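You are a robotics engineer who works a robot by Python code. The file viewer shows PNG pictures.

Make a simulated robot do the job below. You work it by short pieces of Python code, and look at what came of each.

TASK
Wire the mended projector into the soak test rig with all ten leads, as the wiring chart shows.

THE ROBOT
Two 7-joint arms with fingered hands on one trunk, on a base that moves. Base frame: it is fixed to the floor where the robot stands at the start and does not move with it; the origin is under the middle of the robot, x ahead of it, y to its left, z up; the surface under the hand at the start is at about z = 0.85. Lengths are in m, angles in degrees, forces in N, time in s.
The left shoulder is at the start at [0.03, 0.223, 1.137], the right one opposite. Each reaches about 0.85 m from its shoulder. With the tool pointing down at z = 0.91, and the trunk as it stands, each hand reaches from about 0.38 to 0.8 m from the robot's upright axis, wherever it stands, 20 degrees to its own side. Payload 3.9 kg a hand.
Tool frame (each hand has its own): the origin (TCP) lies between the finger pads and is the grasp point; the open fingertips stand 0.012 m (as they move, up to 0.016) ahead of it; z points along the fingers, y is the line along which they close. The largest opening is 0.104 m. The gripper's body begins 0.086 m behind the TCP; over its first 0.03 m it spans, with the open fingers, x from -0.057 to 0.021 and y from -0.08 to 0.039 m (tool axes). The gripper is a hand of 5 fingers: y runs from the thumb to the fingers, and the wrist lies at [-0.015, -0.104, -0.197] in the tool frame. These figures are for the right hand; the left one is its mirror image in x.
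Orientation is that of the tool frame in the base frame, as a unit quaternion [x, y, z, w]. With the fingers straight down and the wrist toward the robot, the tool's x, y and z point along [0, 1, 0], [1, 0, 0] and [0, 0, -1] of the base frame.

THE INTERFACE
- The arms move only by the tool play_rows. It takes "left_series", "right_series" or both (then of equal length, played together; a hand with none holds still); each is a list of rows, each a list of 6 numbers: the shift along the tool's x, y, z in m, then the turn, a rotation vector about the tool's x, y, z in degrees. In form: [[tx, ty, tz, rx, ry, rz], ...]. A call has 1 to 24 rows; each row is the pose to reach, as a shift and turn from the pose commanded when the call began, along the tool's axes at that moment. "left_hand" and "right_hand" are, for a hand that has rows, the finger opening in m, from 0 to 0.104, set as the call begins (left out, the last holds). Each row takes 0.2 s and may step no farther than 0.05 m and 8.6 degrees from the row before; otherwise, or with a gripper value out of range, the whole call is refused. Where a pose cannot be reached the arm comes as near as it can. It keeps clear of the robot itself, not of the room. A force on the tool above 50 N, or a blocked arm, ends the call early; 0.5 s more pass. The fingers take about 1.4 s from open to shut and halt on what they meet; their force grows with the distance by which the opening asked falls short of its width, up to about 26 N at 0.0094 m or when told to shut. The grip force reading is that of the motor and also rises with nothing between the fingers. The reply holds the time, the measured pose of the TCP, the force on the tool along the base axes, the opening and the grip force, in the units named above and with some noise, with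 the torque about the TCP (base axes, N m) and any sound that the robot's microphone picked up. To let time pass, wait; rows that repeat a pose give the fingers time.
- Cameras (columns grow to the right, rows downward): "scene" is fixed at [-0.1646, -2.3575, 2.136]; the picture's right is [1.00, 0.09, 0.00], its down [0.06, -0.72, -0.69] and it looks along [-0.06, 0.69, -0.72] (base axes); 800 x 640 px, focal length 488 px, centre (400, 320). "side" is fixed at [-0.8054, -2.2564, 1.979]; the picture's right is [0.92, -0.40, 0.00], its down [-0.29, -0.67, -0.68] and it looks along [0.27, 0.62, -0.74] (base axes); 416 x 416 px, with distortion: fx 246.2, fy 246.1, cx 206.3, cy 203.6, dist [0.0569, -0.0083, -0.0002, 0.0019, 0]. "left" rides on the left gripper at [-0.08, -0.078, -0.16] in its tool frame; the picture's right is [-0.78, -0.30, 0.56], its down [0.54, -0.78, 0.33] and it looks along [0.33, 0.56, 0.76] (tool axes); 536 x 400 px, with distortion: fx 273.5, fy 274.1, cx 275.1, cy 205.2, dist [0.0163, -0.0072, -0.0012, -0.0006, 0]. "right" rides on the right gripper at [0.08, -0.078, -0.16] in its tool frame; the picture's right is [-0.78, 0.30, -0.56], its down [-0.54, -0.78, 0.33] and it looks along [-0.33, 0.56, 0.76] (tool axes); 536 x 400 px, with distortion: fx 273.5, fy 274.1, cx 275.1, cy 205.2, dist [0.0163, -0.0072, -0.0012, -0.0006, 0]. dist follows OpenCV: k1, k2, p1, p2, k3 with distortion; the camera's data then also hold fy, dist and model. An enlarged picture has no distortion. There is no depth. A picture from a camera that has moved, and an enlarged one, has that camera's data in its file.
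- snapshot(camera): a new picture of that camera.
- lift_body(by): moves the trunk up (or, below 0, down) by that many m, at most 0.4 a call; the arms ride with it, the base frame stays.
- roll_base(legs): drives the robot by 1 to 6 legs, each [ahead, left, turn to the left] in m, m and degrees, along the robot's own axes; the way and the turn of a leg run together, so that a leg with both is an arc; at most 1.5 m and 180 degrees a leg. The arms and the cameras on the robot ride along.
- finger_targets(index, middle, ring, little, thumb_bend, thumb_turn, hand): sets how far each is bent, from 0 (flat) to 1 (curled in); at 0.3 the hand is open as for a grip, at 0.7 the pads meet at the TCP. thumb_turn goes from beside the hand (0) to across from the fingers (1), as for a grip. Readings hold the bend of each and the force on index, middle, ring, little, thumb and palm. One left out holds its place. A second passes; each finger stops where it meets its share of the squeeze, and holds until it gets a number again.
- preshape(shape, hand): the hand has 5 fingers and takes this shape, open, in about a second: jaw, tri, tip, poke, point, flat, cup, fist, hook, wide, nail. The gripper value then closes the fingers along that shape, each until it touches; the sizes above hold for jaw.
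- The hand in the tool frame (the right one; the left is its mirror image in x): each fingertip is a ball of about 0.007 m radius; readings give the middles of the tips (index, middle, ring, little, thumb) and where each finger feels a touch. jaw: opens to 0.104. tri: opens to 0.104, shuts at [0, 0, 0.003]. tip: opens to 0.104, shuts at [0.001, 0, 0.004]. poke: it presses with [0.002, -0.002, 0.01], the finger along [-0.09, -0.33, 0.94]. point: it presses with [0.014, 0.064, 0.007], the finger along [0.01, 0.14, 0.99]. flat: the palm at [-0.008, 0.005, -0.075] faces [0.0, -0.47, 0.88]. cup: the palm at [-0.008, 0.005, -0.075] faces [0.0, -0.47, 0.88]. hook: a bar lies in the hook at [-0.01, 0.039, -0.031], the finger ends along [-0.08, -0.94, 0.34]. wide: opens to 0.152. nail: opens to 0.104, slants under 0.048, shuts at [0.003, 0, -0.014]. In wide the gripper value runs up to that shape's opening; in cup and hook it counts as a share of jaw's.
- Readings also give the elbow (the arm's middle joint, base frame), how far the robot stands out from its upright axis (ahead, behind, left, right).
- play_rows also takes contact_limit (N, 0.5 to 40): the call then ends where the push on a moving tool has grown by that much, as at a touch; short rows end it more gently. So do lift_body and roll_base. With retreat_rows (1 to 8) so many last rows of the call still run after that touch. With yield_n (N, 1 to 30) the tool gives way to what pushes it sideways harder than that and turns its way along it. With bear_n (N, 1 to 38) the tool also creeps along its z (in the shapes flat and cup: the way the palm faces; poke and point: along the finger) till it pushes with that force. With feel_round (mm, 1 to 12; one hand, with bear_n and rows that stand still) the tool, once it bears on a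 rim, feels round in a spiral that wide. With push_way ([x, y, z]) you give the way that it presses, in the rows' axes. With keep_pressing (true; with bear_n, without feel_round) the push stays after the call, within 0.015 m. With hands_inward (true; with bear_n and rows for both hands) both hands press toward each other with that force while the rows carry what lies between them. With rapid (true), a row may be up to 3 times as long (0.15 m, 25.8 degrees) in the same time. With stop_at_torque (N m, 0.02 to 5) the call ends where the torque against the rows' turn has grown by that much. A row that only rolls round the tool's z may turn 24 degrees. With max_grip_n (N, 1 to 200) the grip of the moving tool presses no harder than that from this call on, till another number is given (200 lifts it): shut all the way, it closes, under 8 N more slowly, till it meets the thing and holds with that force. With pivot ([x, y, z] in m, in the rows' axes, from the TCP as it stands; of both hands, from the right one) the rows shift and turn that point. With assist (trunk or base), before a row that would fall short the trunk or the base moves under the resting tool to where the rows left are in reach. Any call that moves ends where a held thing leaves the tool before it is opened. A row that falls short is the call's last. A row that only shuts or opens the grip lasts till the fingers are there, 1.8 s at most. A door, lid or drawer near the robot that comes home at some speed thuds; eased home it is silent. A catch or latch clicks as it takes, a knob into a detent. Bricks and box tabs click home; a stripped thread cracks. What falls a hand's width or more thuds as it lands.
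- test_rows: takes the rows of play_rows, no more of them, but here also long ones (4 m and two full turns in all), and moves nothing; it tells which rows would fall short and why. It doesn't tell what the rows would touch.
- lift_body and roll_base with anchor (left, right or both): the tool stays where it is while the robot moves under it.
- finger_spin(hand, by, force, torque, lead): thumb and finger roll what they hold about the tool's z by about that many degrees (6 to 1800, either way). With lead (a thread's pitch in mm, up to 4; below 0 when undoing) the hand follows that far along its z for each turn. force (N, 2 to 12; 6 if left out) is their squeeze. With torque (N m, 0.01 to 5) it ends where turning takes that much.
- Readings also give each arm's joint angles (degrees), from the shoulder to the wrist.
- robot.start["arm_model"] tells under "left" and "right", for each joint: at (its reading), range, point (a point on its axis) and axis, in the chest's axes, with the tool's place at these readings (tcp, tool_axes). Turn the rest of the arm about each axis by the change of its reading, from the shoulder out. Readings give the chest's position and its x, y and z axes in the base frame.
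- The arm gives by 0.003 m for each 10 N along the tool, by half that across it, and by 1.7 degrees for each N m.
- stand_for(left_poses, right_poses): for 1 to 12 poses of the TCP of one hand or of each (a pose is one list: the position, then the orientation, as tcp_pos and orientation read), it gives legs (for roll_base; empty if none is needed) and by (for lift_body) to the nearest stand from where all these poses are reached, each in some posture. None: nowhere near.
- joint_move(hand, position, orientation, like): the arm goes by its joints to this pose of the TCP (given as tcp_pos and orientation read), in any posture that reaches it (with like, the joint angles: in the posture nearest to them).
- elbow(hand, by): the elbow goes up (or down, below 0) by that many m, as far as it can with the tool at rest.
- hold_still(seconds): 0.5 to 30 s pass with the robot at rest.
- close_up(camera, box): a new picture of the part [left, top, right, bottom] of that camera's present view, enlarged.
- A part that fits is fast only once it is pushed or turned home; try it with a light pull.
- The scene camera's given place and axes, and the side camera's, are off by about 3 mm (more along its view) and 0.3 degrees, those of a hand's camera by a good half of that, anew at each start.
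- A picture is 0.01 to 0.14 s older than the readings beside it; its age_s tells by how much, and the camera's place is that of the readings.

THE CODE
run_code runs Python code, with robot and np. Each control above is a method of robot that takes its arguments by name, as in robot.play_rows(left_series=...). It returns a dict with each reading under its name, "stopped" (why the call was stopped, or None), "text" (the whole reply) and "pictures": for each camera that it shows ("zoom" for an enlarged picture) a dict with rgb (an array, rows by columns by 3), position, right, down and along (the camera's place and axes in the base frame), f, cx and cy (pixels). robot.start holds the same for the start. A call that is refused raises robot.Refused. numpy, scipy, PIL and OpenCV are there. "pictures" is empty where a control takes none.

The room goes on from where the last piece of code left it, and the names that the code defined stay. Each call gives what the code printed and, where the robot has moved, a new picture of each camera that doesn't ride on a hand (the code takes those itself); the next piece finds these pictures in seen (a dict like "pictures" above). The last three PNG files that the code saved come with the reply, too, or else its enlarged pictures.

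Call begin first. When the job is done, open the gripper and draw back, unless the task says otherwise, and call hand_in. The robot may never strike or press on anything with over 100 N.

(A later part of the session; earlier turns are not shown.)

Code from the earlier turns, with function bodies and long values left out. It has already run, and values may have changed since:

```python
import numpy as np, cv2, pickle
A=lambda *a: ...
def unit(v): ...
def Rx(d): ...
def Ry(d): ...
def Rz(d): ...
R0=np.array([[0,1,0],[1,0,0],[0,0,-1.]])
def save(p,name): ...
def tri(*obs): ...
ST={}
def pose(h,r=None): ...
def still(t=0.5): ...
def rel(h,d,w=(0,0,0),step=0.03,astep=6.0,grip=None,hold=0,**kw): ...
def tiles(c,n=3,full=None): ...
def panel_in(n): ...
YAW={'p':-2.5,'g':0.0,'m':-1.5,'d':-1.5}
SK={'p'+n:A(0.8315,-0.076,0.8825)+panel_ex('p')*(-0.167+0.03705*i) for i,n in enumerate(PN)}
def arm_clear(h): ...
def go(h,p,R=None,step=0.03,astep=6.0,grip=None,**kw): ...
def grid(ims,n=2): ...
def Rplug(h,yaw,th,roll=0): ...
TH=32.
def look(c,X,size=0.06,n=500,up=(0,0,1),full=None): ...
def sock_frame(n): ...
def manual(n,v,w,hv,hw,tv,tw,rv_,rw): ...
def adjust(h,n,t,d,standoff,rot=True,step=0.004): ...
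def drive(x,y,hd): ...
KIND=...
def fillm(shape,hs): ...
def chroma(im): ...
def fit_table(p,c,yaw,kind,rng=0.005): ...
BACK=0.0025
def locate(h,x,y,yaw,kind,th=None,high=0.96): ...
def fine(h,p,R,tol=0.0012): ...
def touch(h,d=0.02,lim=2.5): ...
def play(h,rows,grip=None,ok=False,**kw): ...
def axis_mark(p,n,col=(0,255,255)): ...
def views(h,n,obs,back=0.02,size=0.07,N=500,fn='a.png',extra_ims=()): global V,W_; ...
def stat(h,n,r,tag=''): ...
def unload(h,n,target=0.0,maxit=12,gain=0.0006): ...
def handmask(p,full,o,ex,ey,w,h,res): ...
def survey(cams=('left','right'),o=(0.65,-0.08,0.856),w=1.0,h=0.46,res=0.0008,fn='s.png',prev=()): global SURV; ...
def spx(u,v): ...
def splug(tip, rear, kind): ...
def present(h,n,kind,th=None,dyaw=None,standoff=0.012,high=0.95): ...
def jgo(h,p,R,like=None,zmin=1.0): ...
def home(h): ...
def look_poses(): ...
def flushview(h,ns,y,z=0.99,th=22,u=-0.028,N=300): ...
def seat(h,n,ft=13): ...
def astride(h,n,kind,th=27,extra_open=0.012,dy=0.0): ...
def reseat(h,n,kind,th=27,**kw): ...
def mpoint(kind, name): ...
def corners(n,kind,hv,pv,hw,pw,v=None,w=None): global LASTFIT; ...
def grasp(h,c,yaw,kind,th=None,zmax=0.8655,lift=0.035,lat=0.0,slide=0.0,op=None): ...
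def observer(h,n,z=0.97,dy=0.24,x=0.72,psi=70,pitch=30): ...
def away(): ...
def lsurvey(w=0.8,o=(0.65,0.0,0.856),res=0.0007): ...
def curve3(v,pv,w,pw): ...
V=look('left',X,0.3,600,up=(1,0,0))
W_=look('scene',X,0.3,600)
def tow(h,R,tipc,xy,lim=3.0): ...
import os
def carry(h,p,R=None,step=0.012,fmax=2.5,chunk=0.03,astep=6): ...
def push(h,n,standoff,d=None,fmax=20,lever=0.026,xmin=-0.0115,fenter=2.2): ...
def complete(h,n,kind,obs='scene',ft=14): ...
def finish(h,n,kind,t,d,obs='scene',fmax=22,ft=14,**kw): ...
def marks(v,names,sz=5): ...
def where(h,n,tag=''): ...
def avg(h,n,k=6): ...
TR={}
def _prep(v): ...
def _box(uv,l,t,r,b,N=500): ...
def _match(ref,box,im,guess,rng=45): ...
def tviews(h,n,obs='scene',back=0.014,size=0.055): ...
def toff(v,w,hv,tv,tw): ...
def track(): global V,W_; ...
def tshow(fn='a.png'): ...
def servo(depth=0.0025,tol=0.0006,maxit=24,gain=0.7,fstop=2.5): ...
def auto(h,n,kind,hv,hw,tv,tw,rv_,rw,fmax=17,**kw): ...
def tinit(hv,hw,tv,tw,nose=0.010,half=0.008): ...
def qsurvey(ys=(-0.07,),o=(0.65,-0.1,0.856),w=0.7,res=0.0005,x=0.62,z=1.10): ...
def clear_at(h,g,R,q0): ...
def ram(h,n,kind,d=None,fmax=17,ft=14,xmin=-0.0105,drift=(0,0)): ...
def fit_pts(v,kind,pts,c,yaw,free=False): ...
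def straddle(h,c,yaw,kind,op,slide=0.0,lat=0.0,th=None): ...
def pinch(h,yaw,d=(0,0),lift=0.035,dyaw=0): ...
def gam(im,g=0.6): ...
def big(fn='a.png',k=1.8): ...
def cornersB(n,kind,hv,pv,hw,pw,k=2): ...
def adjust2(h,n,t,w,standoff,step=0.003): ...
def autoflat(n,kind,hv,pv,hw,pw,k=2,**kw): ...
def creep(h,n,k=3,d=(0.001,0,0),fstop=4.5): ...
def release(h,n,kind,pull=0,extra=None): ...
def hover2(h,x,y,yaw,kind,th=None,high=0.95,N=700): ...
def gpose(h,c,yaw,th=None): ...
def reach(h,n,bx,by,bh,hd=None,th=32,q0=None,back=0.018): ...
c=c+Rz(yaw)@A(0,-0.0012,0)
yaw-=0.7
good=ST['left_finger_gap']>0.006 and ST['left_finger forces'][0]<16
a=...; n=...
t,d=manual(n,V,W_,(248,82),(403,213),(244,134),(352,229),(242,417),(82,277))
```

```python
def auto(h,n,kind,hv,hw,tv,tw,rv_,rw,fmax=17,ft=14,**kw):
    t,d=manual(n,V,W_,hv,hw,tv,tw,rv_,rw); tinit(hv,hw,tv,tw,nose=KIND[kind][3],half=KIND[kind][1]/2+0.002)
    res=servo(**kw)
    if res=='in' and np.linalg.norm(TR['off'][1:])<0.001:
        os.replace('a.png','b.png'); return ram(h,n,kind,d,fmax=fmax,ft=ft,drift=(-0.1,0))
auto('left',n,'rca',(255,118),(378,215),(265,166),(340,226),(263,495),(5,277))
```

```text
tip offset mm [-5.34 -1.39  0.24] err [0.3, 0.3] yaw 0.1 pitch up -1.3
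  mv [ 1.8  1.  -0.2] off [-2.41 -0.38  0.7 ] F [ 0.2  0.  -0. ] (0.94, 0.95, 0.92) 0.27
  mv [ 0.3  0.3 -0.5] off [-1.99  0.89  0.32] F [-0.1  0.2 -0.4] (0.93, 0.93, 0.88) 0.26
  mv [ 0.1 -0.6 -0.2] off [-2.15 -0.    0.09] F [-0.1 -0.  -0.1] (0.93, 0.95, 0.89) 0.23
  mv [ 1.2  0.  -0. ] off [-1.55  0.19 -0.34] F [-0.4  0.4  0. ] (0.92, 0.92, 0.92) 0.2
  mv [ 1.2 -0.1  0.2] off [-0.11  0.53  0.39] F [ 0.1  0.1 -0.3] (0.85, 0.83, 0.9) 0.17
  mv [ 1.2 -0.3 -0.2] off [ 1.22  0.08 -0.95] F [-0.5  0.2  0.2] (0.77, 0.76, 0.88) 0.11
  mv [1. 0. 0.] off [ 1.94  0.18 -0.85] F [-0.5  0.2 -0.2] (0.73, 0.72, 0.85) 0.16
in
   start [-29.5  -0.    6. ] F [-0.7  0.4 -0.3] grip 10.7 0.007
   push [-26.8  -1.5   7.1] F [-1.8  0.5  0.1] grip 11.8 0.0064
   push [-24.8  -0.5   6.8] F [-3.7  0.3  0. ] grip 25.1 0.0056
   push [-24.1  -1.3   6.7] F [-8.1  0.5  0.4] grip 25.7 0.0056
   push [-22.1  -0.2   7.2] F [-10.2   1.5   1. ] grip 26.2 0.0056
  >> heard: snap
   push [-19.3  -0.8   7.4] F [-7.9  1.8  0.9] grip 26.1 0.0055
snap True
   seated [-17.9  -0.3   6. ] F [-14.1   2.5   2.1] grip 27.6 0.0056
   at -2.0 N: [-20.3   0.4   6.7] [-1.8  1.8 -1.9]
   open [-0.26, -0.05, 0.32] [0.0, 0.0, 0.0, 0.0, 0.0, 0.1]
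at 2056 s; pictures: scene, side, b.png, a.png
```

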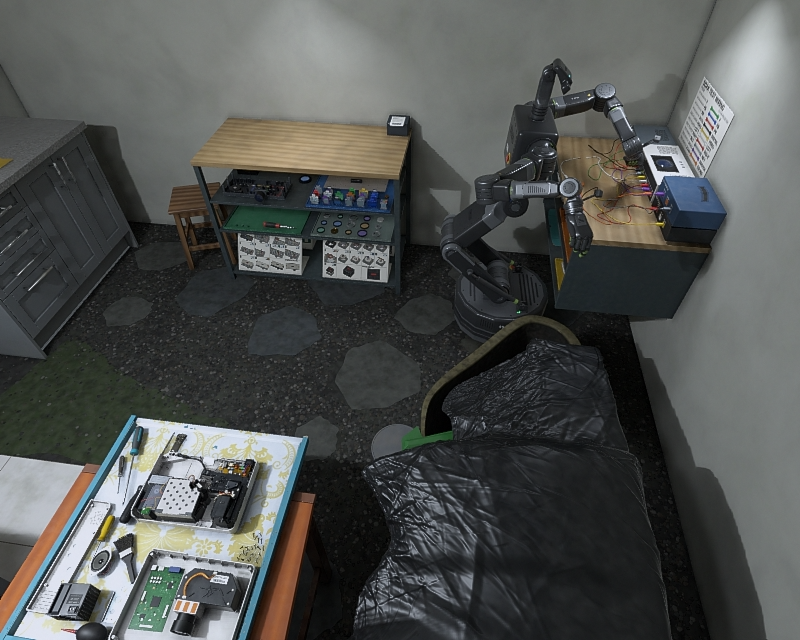

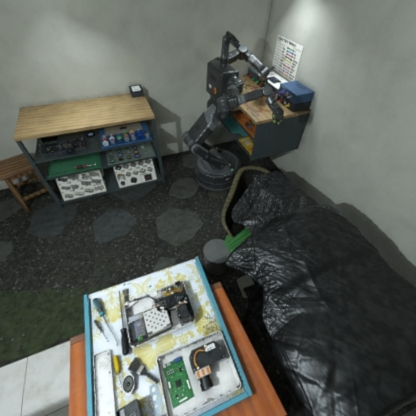

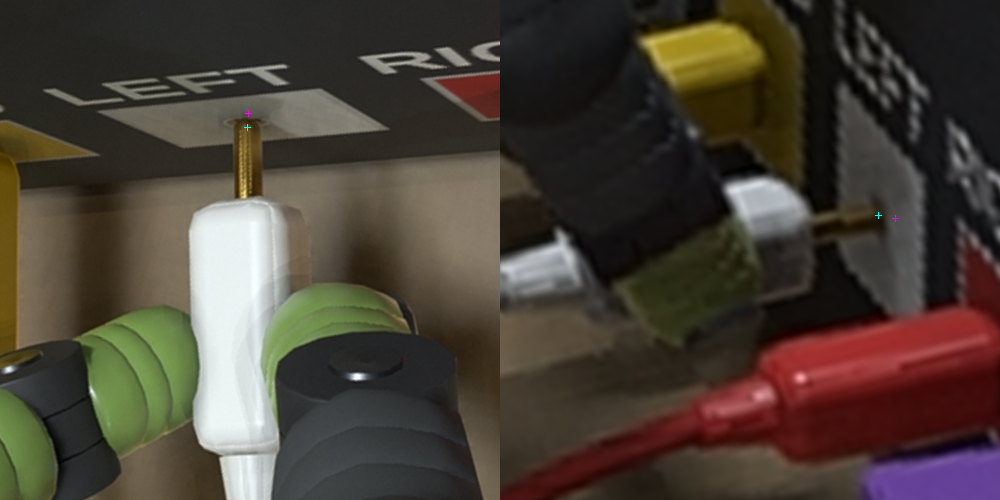

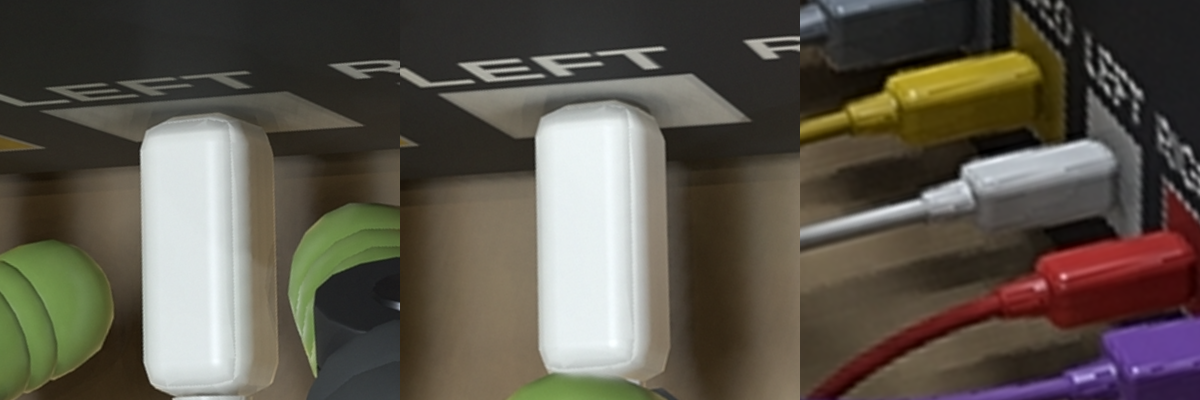

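```python
p,R=pose('left'); go('left',[0.71,p[1],1.0],Rplug('left',-20,25))
go('left',[0.58,0.05,1.10],Ry(14)@Rx(-10)@R0); still(); T1=tiles('left',3)
go('left',[0.58,-0.12,1.10],Ry(14)@Rx(-8)@R0); still(); T2=tiles('left',3)
go('left',[0.60,-0.30,1.10],Ry(14)@Rx(-8)@R0); still()
_=survey(cams=('left',),o=(0.65,-0.15,0.856),w=0.85,h=0.46,res=0.0005,prev=[T1,T2])
```

```text
!! off by 0.0034 m 0.4 deg
at 2068 s; pictures: scene, side, s.png
```

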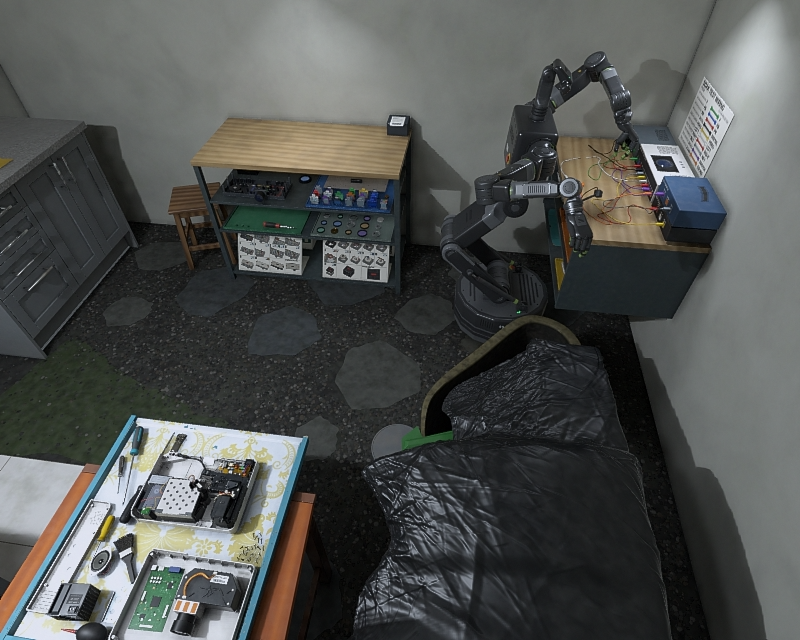

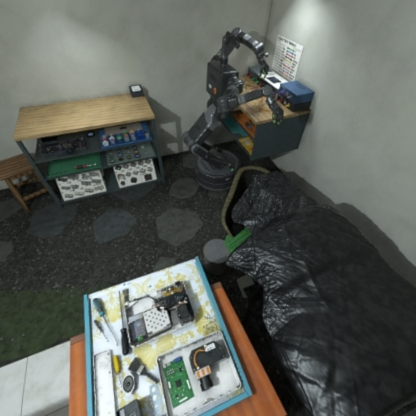

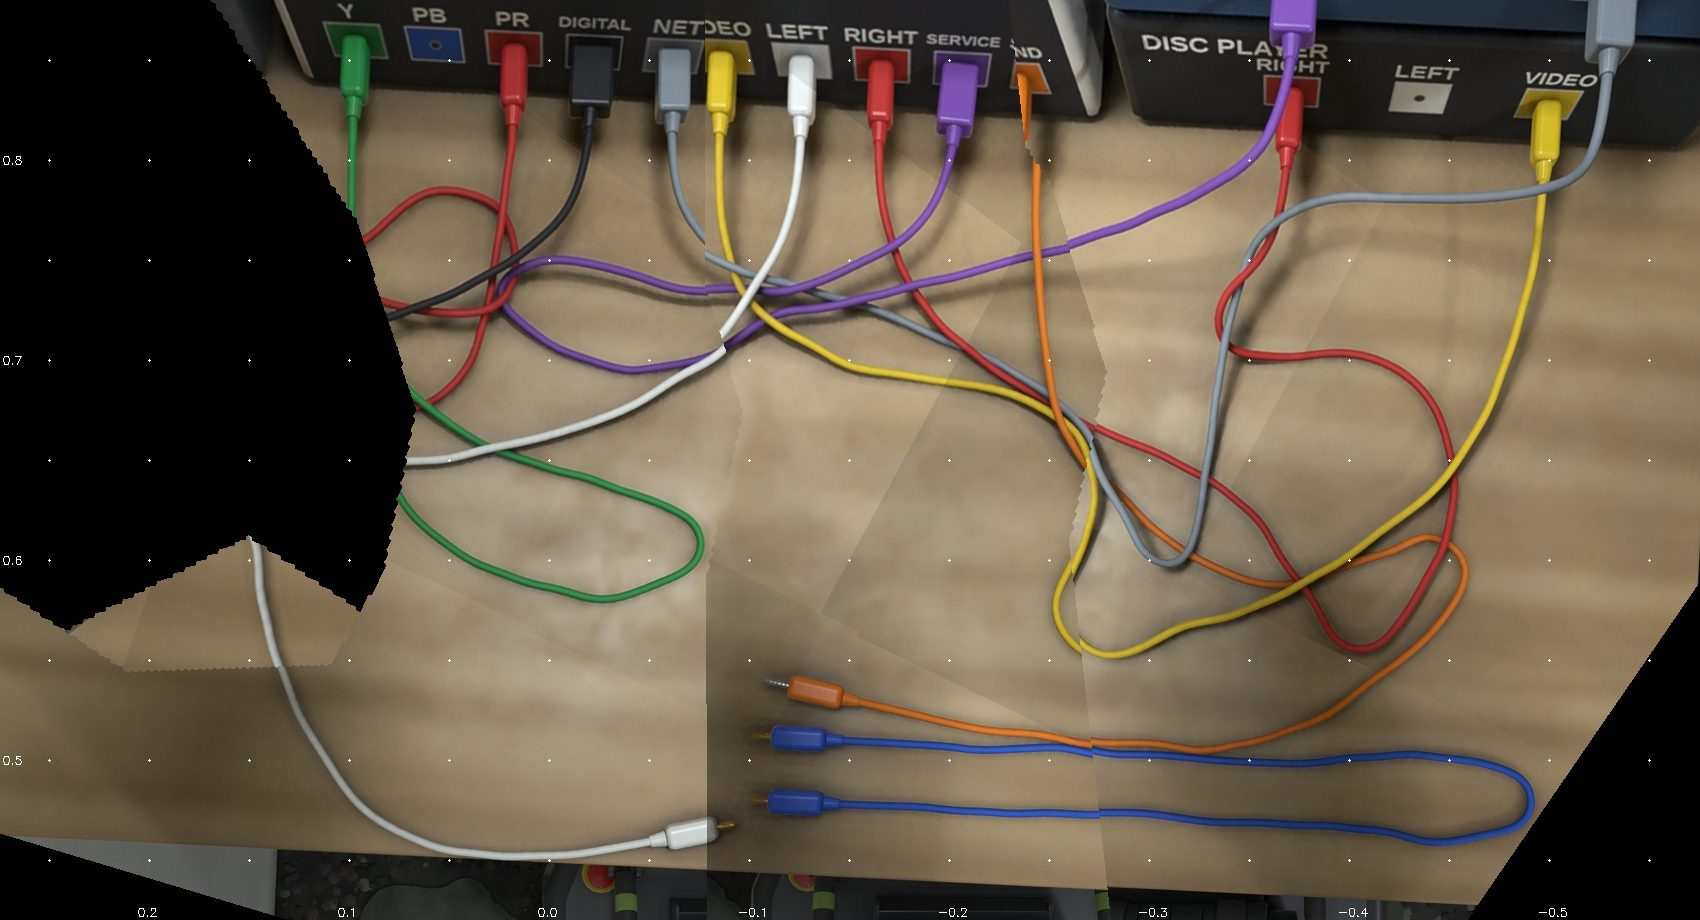

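```python
x,y,yaw=splug((735,825),(650,841),'rca'); print(x,y,yaw)
go('left',[0.64,-0.10,1.03],Rplug('left',-70,20))
drive(0.09,-0.25,0)
go('left',[0.50,-0.07,1.0],Rplug('left',-78,28))
c,v=hover2('left',x,y,yaw,'rca')
```

```text
0.4630650134489728 -0.07051725894766778 -79.33965170546466
base [0.085, -0.2509, -0.2] 
  >> left hand out of reach, approached as far as the arm can: row 2 (row 2: joint 4 at its end (1 is at the shoulder); short by 0.007 m and 0.0 degrees)
Traceback (most recent call last):
  File "code220", line 5, in <module>
    c,v=hover2('left',x,y,yaw,'rca')
        ~~~~~~^^^^^^^^^^^^^^^^^^^^^^
  File "code195", line 4, in hover2
    go(h,[*(g+off)[:2],high],R,grip=op); go(h,g+off,R); still()
    ~~^^^^^^^^^^^^^^^^^^^^^^^^^^^^^^^^^
Halt: out of reach
at 2076 s; pictures: scene, side
```

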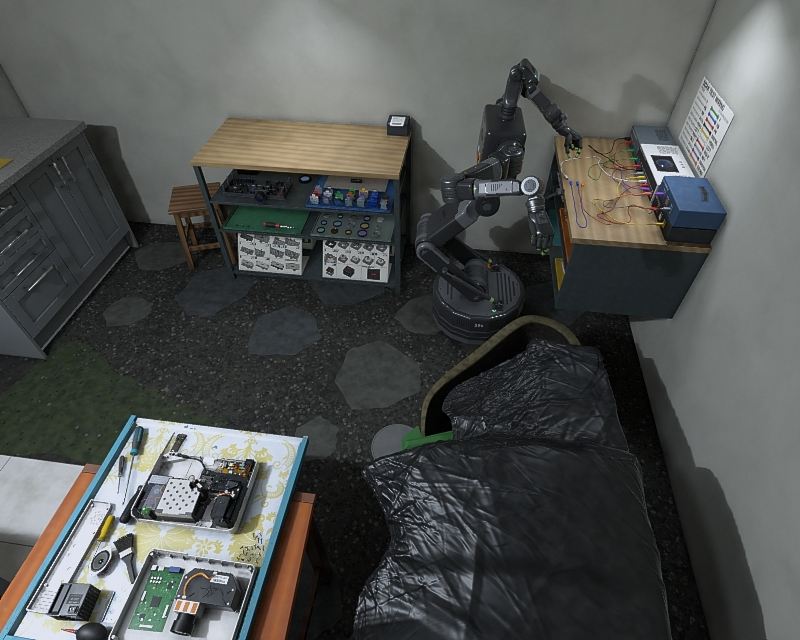

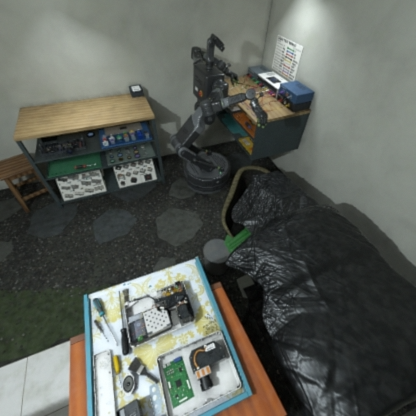

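```python
drive(0.025,-0.25,0)
c,v=hover2('left',x,y,yaw,'rca')
```

```text
base [0.0301, -0.2505, -0.2] 
  !! off by 0.0031 m 0.5 deg
[104.8, 71.4, -122.6, 133.8, -147.8, 40.9, -68.0] {'stack': 0.547, 'proj': 0.469, 'table': 0.185, 'lwall': 0.136, 'fwall': 0.664}
at 2081 s; pictures: scene, side, a.png
```

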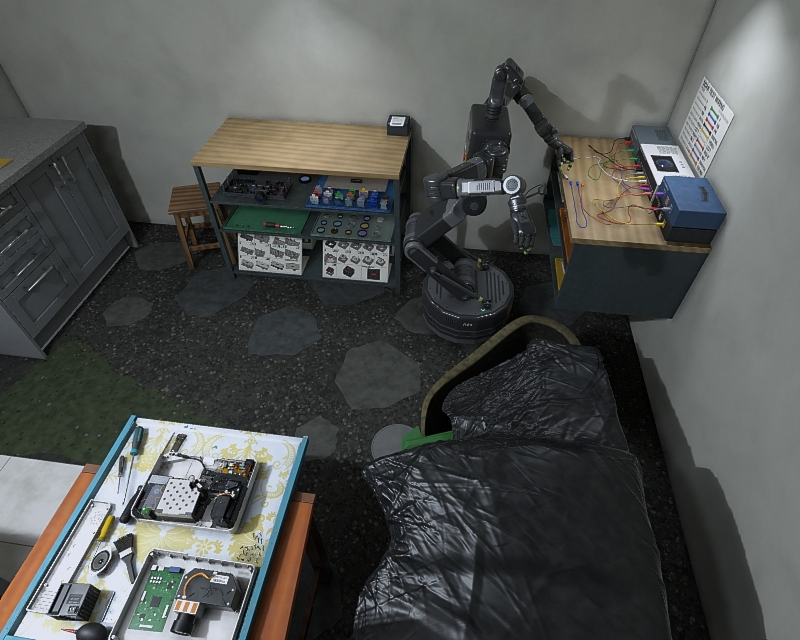

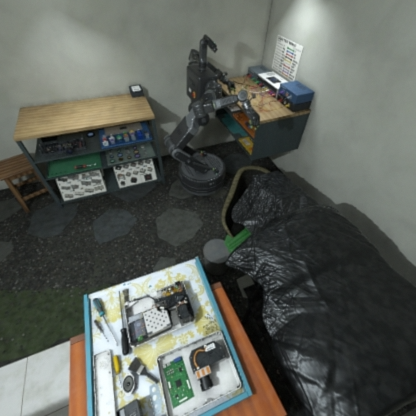

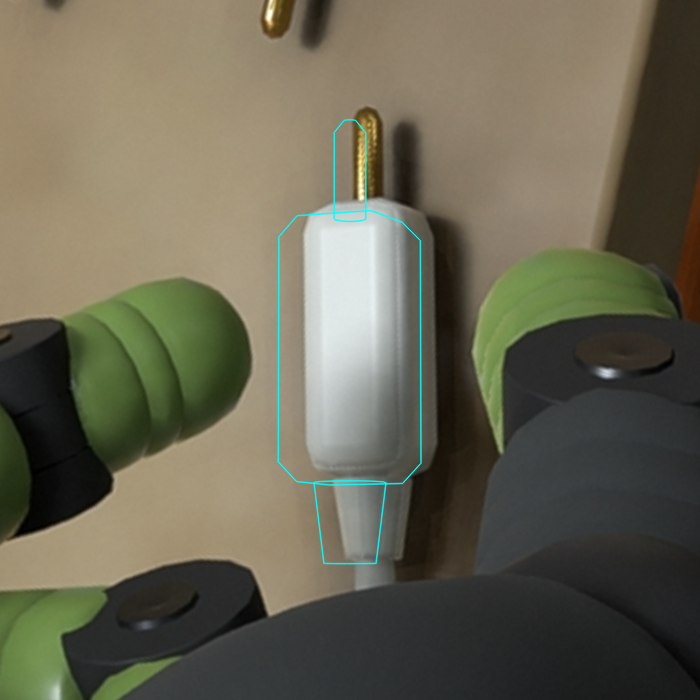

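```python
c=c+Rz(yaw)@A(0.001,-0.0021,0); yaw+=0.6
v=straddle('left',c,yaw,'rca',0.019)
touch('left',0.006,3.0)
pinch('left',yaw,lift=0.012)
```

```text
touch 0.8623 True
z 0.8623
held gap 0.0094 ff [10.2, 0.0, 0.0, 0.1, 10.1, 0.0] None
at 2091 s; pictures: scene, side, a.png, b.png
```

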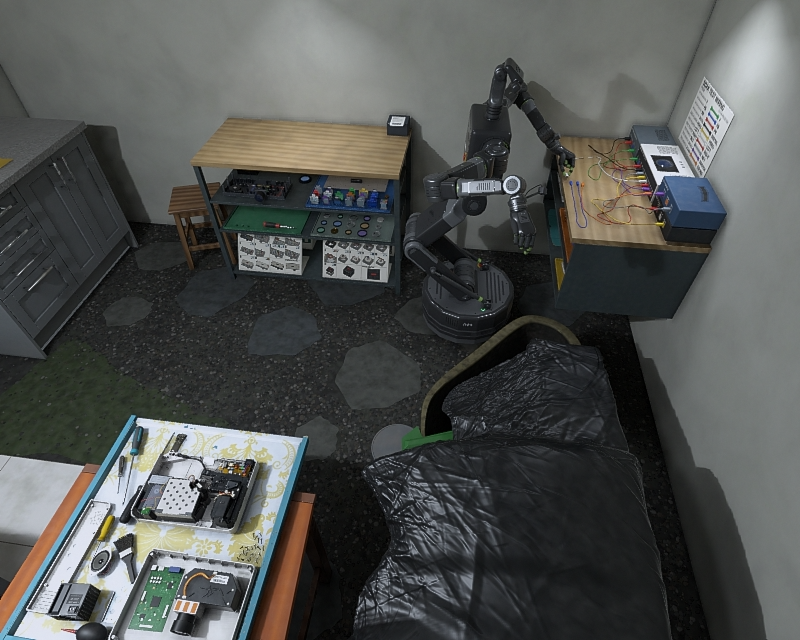

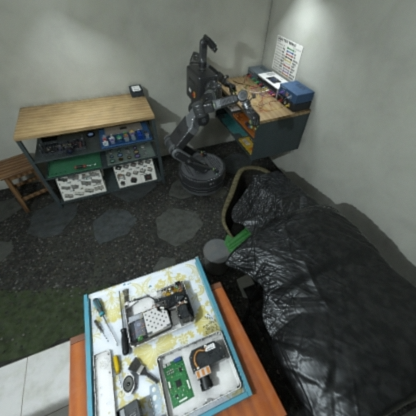

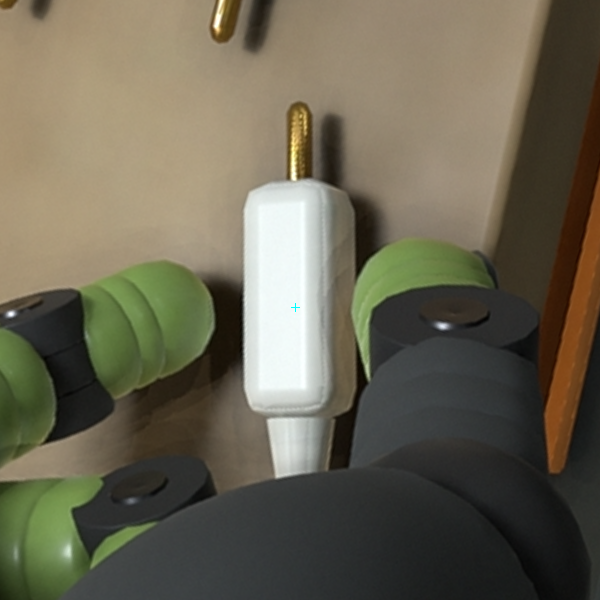

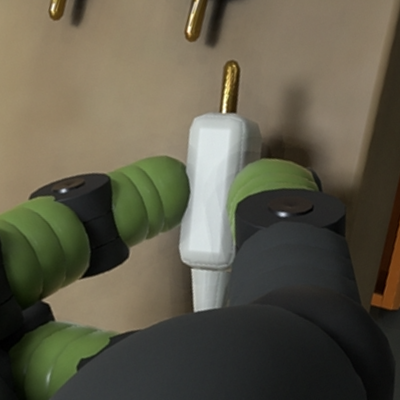

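```python
rel('left',[0,0,0.03],step=0.008)
ok=carry('left',[0.48,-0.05,0.935],Rplug('left',-60,32))
drive(0.25,-0.25,0); print(pose('left')[0],ST['left_force'])
ok=carry('left',[0.70,-0.08,0.955],Rplug('left',-20,32))
drive(0.25,-0.285,0); drive(0.25,-0.285,-17); print(pose('left')[0],ST['left_force'])
drive(0.25,-0.285,-33); print(pose('left')[0],ST['left_force'],ST['left_finger forces'],ST['left_joint angles'],arm_clear('left'))
save(look('scene',A(0.66,-0.2,0.88),0.5,900)['rgb'],'a.png')
```

```text
at [ 0.479 -0.052  0.936] f [-0.3, 0.4, 0.1] ff 10.2
base [0.2485, -0.2509, 0.2] 
[ 0.6985 -0.048   0.9351] [0.4, 0.8, -1.3]
at [ 0.7   -0.08   0.955] f [-0.5, 0.2, 0.2] ff 10.0
base [0.246, -0.2844, 0.1] 
base [0.252, -0.2814, -17.2] 
[ 0.7365 -0.2533  0.9539] [0.5, 0.2, -0.2]
base [0.252, -0.2847, -33.0] 
[ 0.7233 -0.3885  0.9557] [-0.1, 0.0, 0.2] [10.3, 0.0, 0.1, 0.0, 10.4, 0.1] [102.4, 37.7, -105.5, 130.5, -128.8, 106.5, -8.8] {'stack': 0.214, 'proj': 0.247, 'table': 0.229, 'lwall': 0.518, 'fwall': 0.301}
at 2111 s; pictures: scene, side, a.png
```

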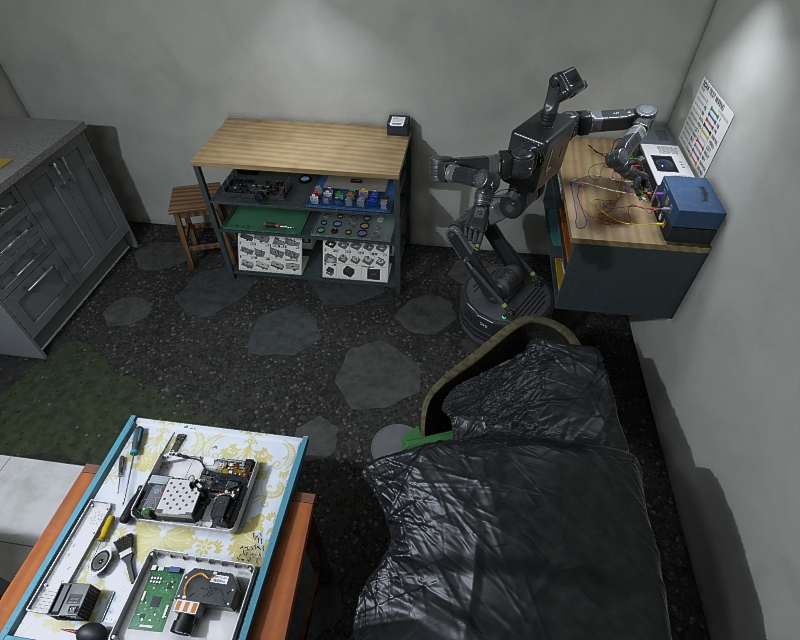

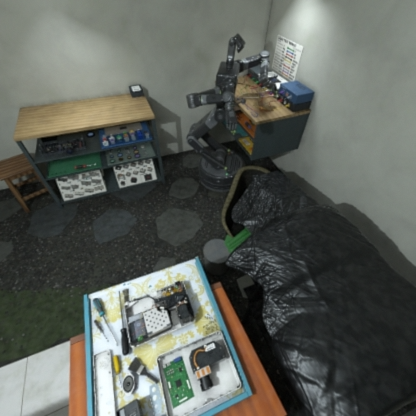

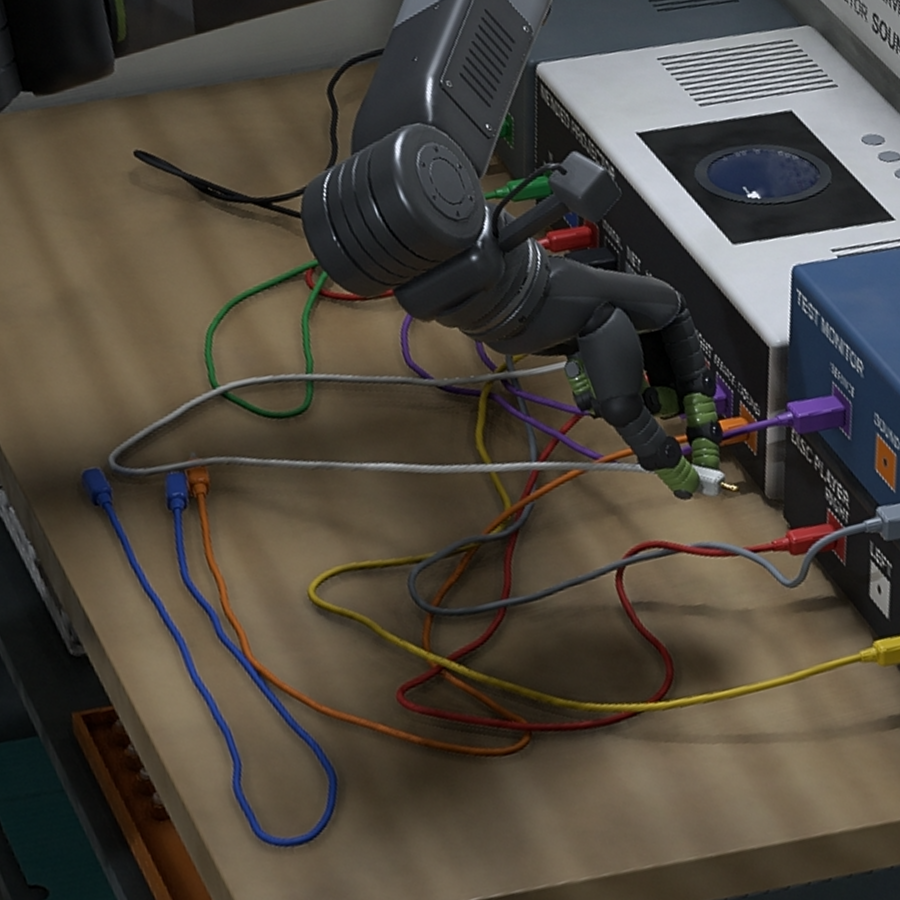

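```python
n='dLEFT'; a=panel_in(n); F=sock_frame(n)
ok=carry('left',[0.745,-0.427,0.965],Rplug('left',0,32)); print(ST['left_joint angles'],arm_clear('left')); still()
v=look('left',A(0.77,-0.43,0.91),0.18,700,up=A(1,0,0)); w=look('scene',A(0.77,-0.43,0.92),0.2,700); save(grid([v,w]),'a.png')
```

```text
at [ 0.746 -0.427  0.965] f [-0.2, 0.9, 0.4] ff 9.4
[112.5, 8.7, -119.2, 88.8, -85.5, 110.2, 25.0] {'stack': 0.177, 'proj': 0.305, 'table': 0.239, 'lwall': 0.528, 'fwall': 0.346}
at 2118 s; pictures: scene, side, a.png
```

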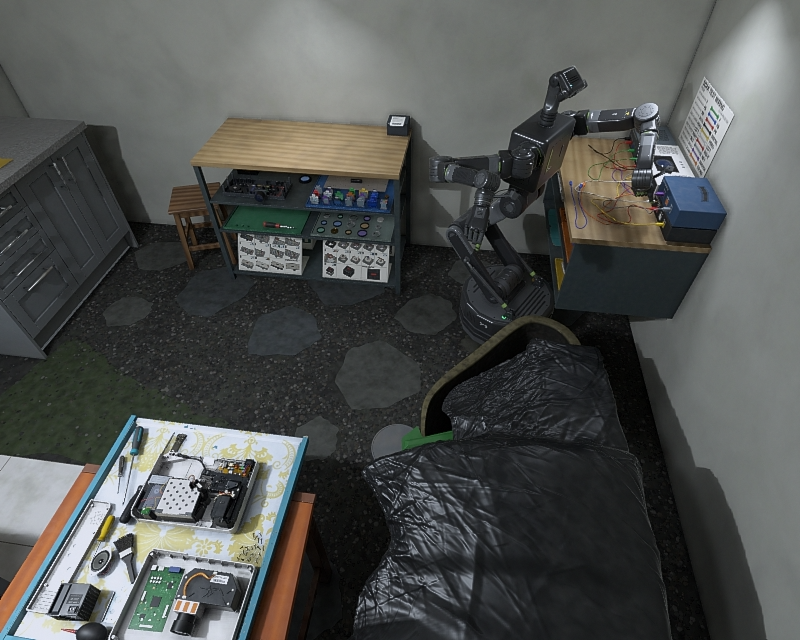

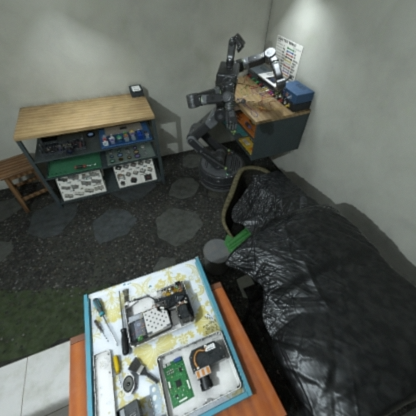

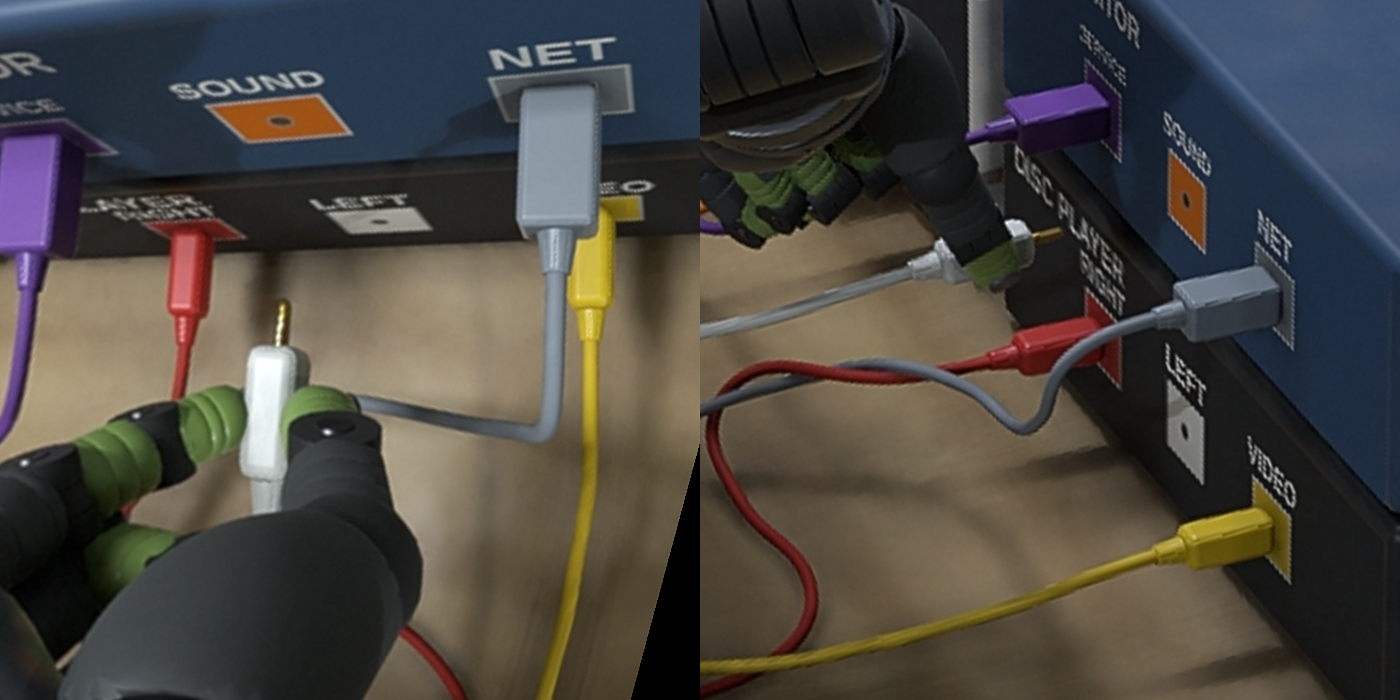

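```python
print(tri((v,545,432),(w,322,430)),tri((v,400,410),(w,270,390)))
R=Rplug('left',YAW['d']+3,TH); g=SK[n]-a*(0.010+0.010+0.01325+BACK+0.002)+A(0,0,0.007)
ok=carry('left',g-a*0.003+A(0,0,0.06),R,step=0.008)
if ok: ok=carry('left',g,R,step=0.005,chunk=0.012)
still(); print(ST['left_mean force'],ST['left_finger forces'],ST['left_joint angles'],arm_clear('left')); views('left',n,'scene',0.025,0.08,extra_ims=[look('scene',SK[n]-a*0.04,0.2,500)])
```

```text
(array([ 0.7423, -0.479 ,  0.9258]), [4.31, 4.31]) (array([ 0.7467, -0.4426,  0.9187]), [7.08, 7.08])
at [ 0.77  -0.428  0.95 ] f [-0.2, 0.1, -0.1] ff 10.0
at [ 0.773 -0.43   0.89 ] f [0.0, -0.3, 0.2] ff 10.6
[-0.05, -0.13, 0.0] [10.6, 0.1, 0.0, 0.0, 10.5, 0.0] [103.7, 7.3, -123.5, 81.1, -91.6, 104.1, 23.9] {'stack': 0.13, 'proj': 0.253, 'table': 0.163, 'lwall': 0.528, 'fwall': 0.34}
at 2130 s; pictures: scene, side, a.png
```

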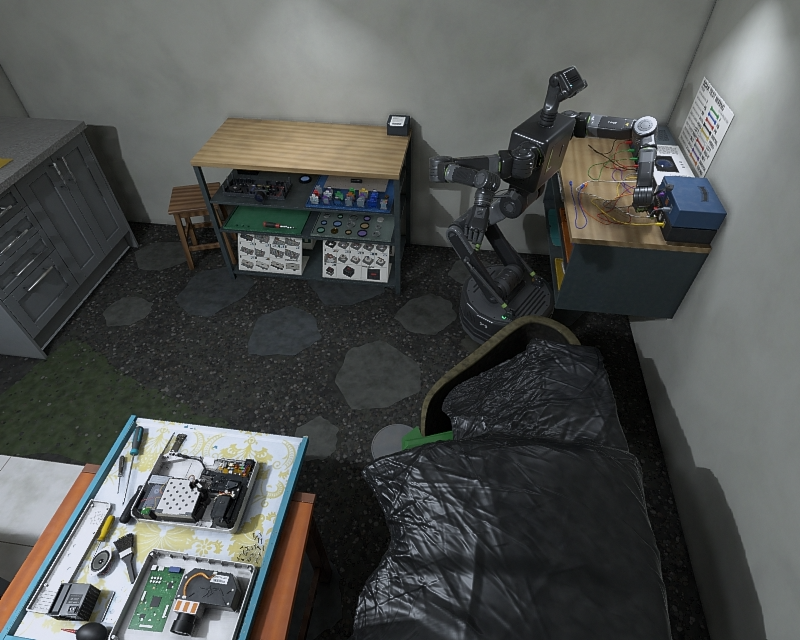

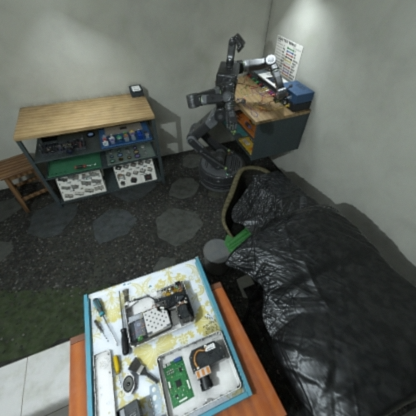

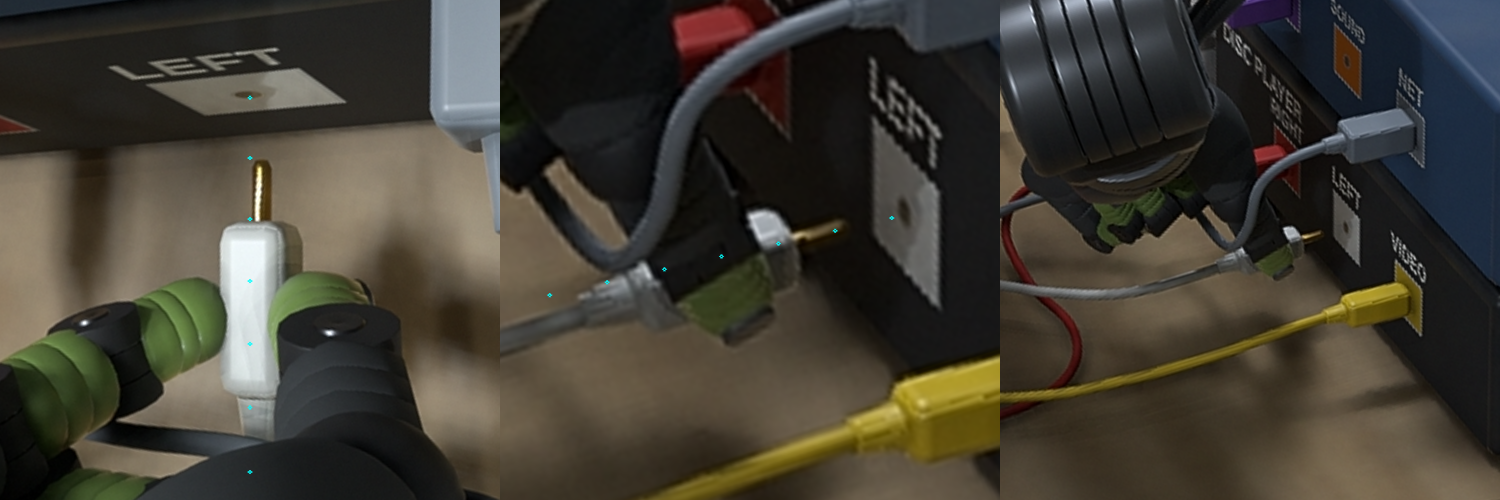

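```python
t,d=manual(n,V,W_,(249,94),(404,212),(262,160),(348,225),(259,435),(85,312))
adjust('left',n,t,unit(a+(d-a)*0.5),0.005); tviews('left',n)
```

```text
tip offset mm [-11.47  -3.15   1.94] err [0.11, 0.11] yaw -4.9 pitch up 9.5
at 2132 s; pictures: scene, side, a.png
```

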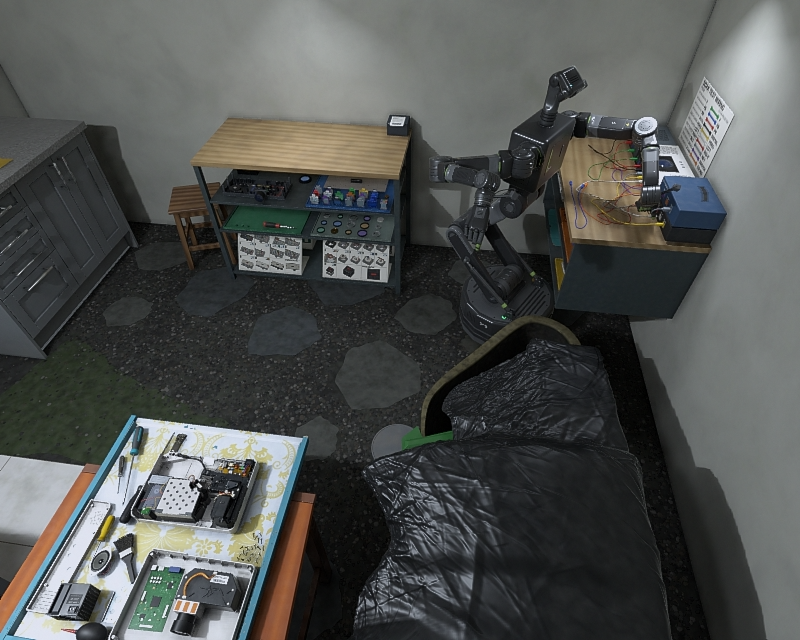

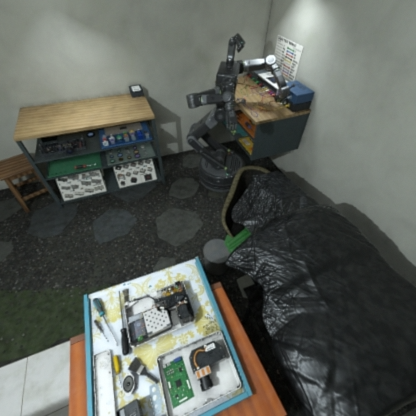

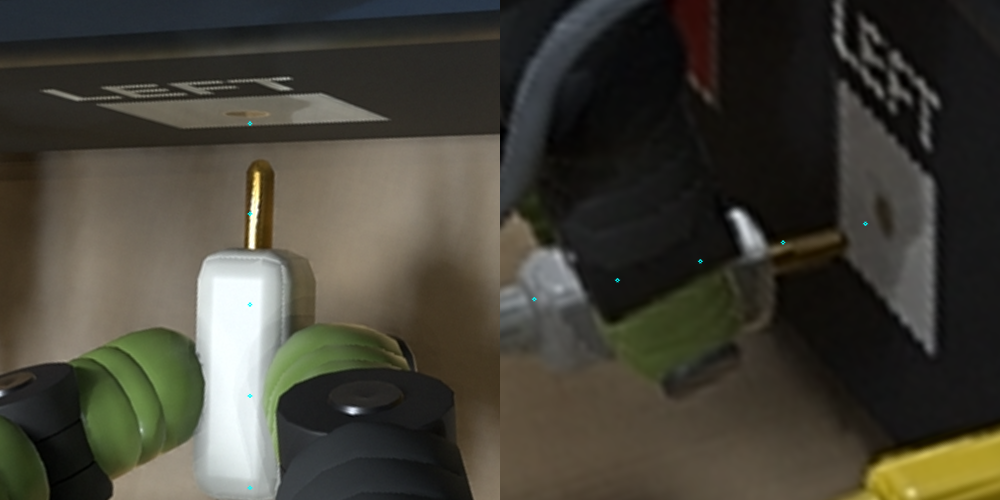

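```python
auto('left',n,'rca',(247,114),(384,217),(261,159),(350,240),(251,495),(5,316))
```

```text
tip offset mm [-4.84 -1.27 -1.09] err [0.11, 0.11] yaw -2.3 pitch up 0.9
  mv [1.5 0.9 0.8] off [-3.72 -0.25  0.48] F [0.  0.4 0.4] (0.93, 0.99, 0.98) 0.07
  mv [ 2.2  0.1 -0.2] off [-1.33 -0.84  0.41] F [-0.1  0.1 -0.2] (0.73, 0.97, 0.94) 0.02
  mv [ 0.   0.6 -0.3] off [-0.15  0.62 -0.02] F [-0.1  0.1 -0.2] (0.72, 0.98, 0.95) 0.04
  mv [ 1.2 -0.3  0. ] off [0.91 0.03 0.39] F [-0.4 -0.2 -0.4] (0.58, 0.97, 0.92) 0.04
  mv [1. 0. 0.] off [ 1.38 -0.41 -0.47] F [-0.5 -0.5  0. ] (0.47, 0.92, 0.86) 0.21
  mv [1. 0. 0.] off [ 1.42 -0.3  -0.28] F [-1.1 -0.5  0.5] (0.43, 0.95, 0.89) 0.12
  mv [1. 0. 0.] off [ 1.86 -0.12 -0.25] F [-1.5 -0.5  0.5] (0.4, 0.95, 0.89) 0.1
lost
at 2145 s; pictures: scene, side, a.png
```

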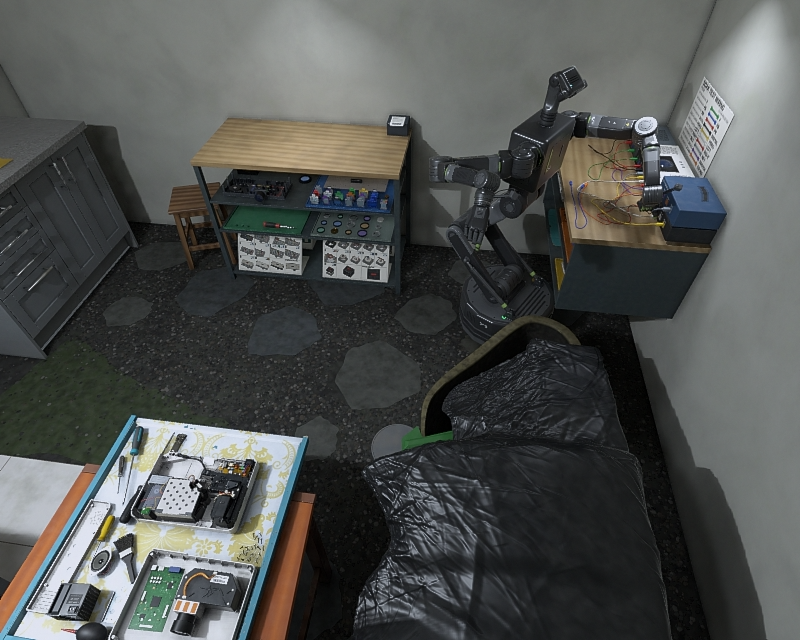

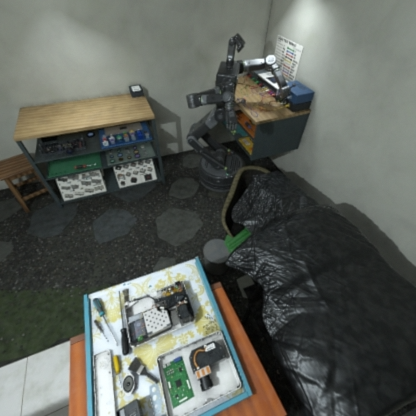

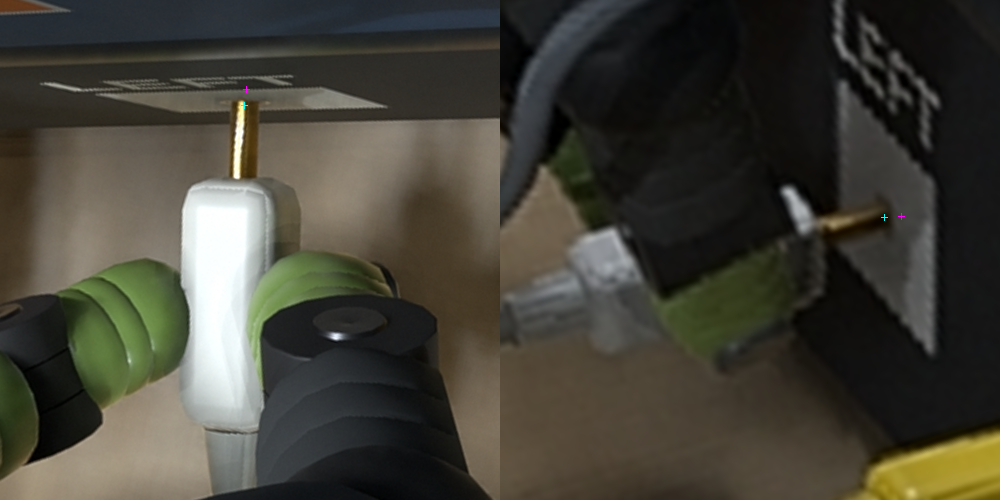

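```python
ram('left',n,'rca',None,fmax=17,ft=14,drift=(-0.1,0.05))
```

```text
start [-23.9   1.6   6.8] F [-1.8 -0.8  0.1] grip 10.7 0.0083
   push [-21.6   2.5   6.3] F [-2.7  1.5  0.4] grip 24.6 0.0061
   push [-20.    2.9   8.7] F [-5.8  2.2  1. ] grip 25.3 0.006
   push [-17.5   2.9   7.5] F [-8.8  2.3  1.4] grip 25.9 0.0061
   push [-17.2   1.    7.4] F [-12.2   2.3   2. ] grip 27.0 0.0061
  >> heard: snap
   push [-14.2   0.9   7.3] F [-8.9  1.3  2.1] grip 26.8 0.006
snap True
   seated [-13.5   1.5   8.5] F [-15.    0.7   2.8] grip 26.6 0.006
   at -2.0 N: [-15.8   2.7   8.5] [-1.9 -1.7  2. ]
   open [-0.22, 0.17, -0.23] [0.1, 0.1, 0.0, 0.0, 0.0, 0.0]
at 2162 s; pictures: scene, side, a.png
```

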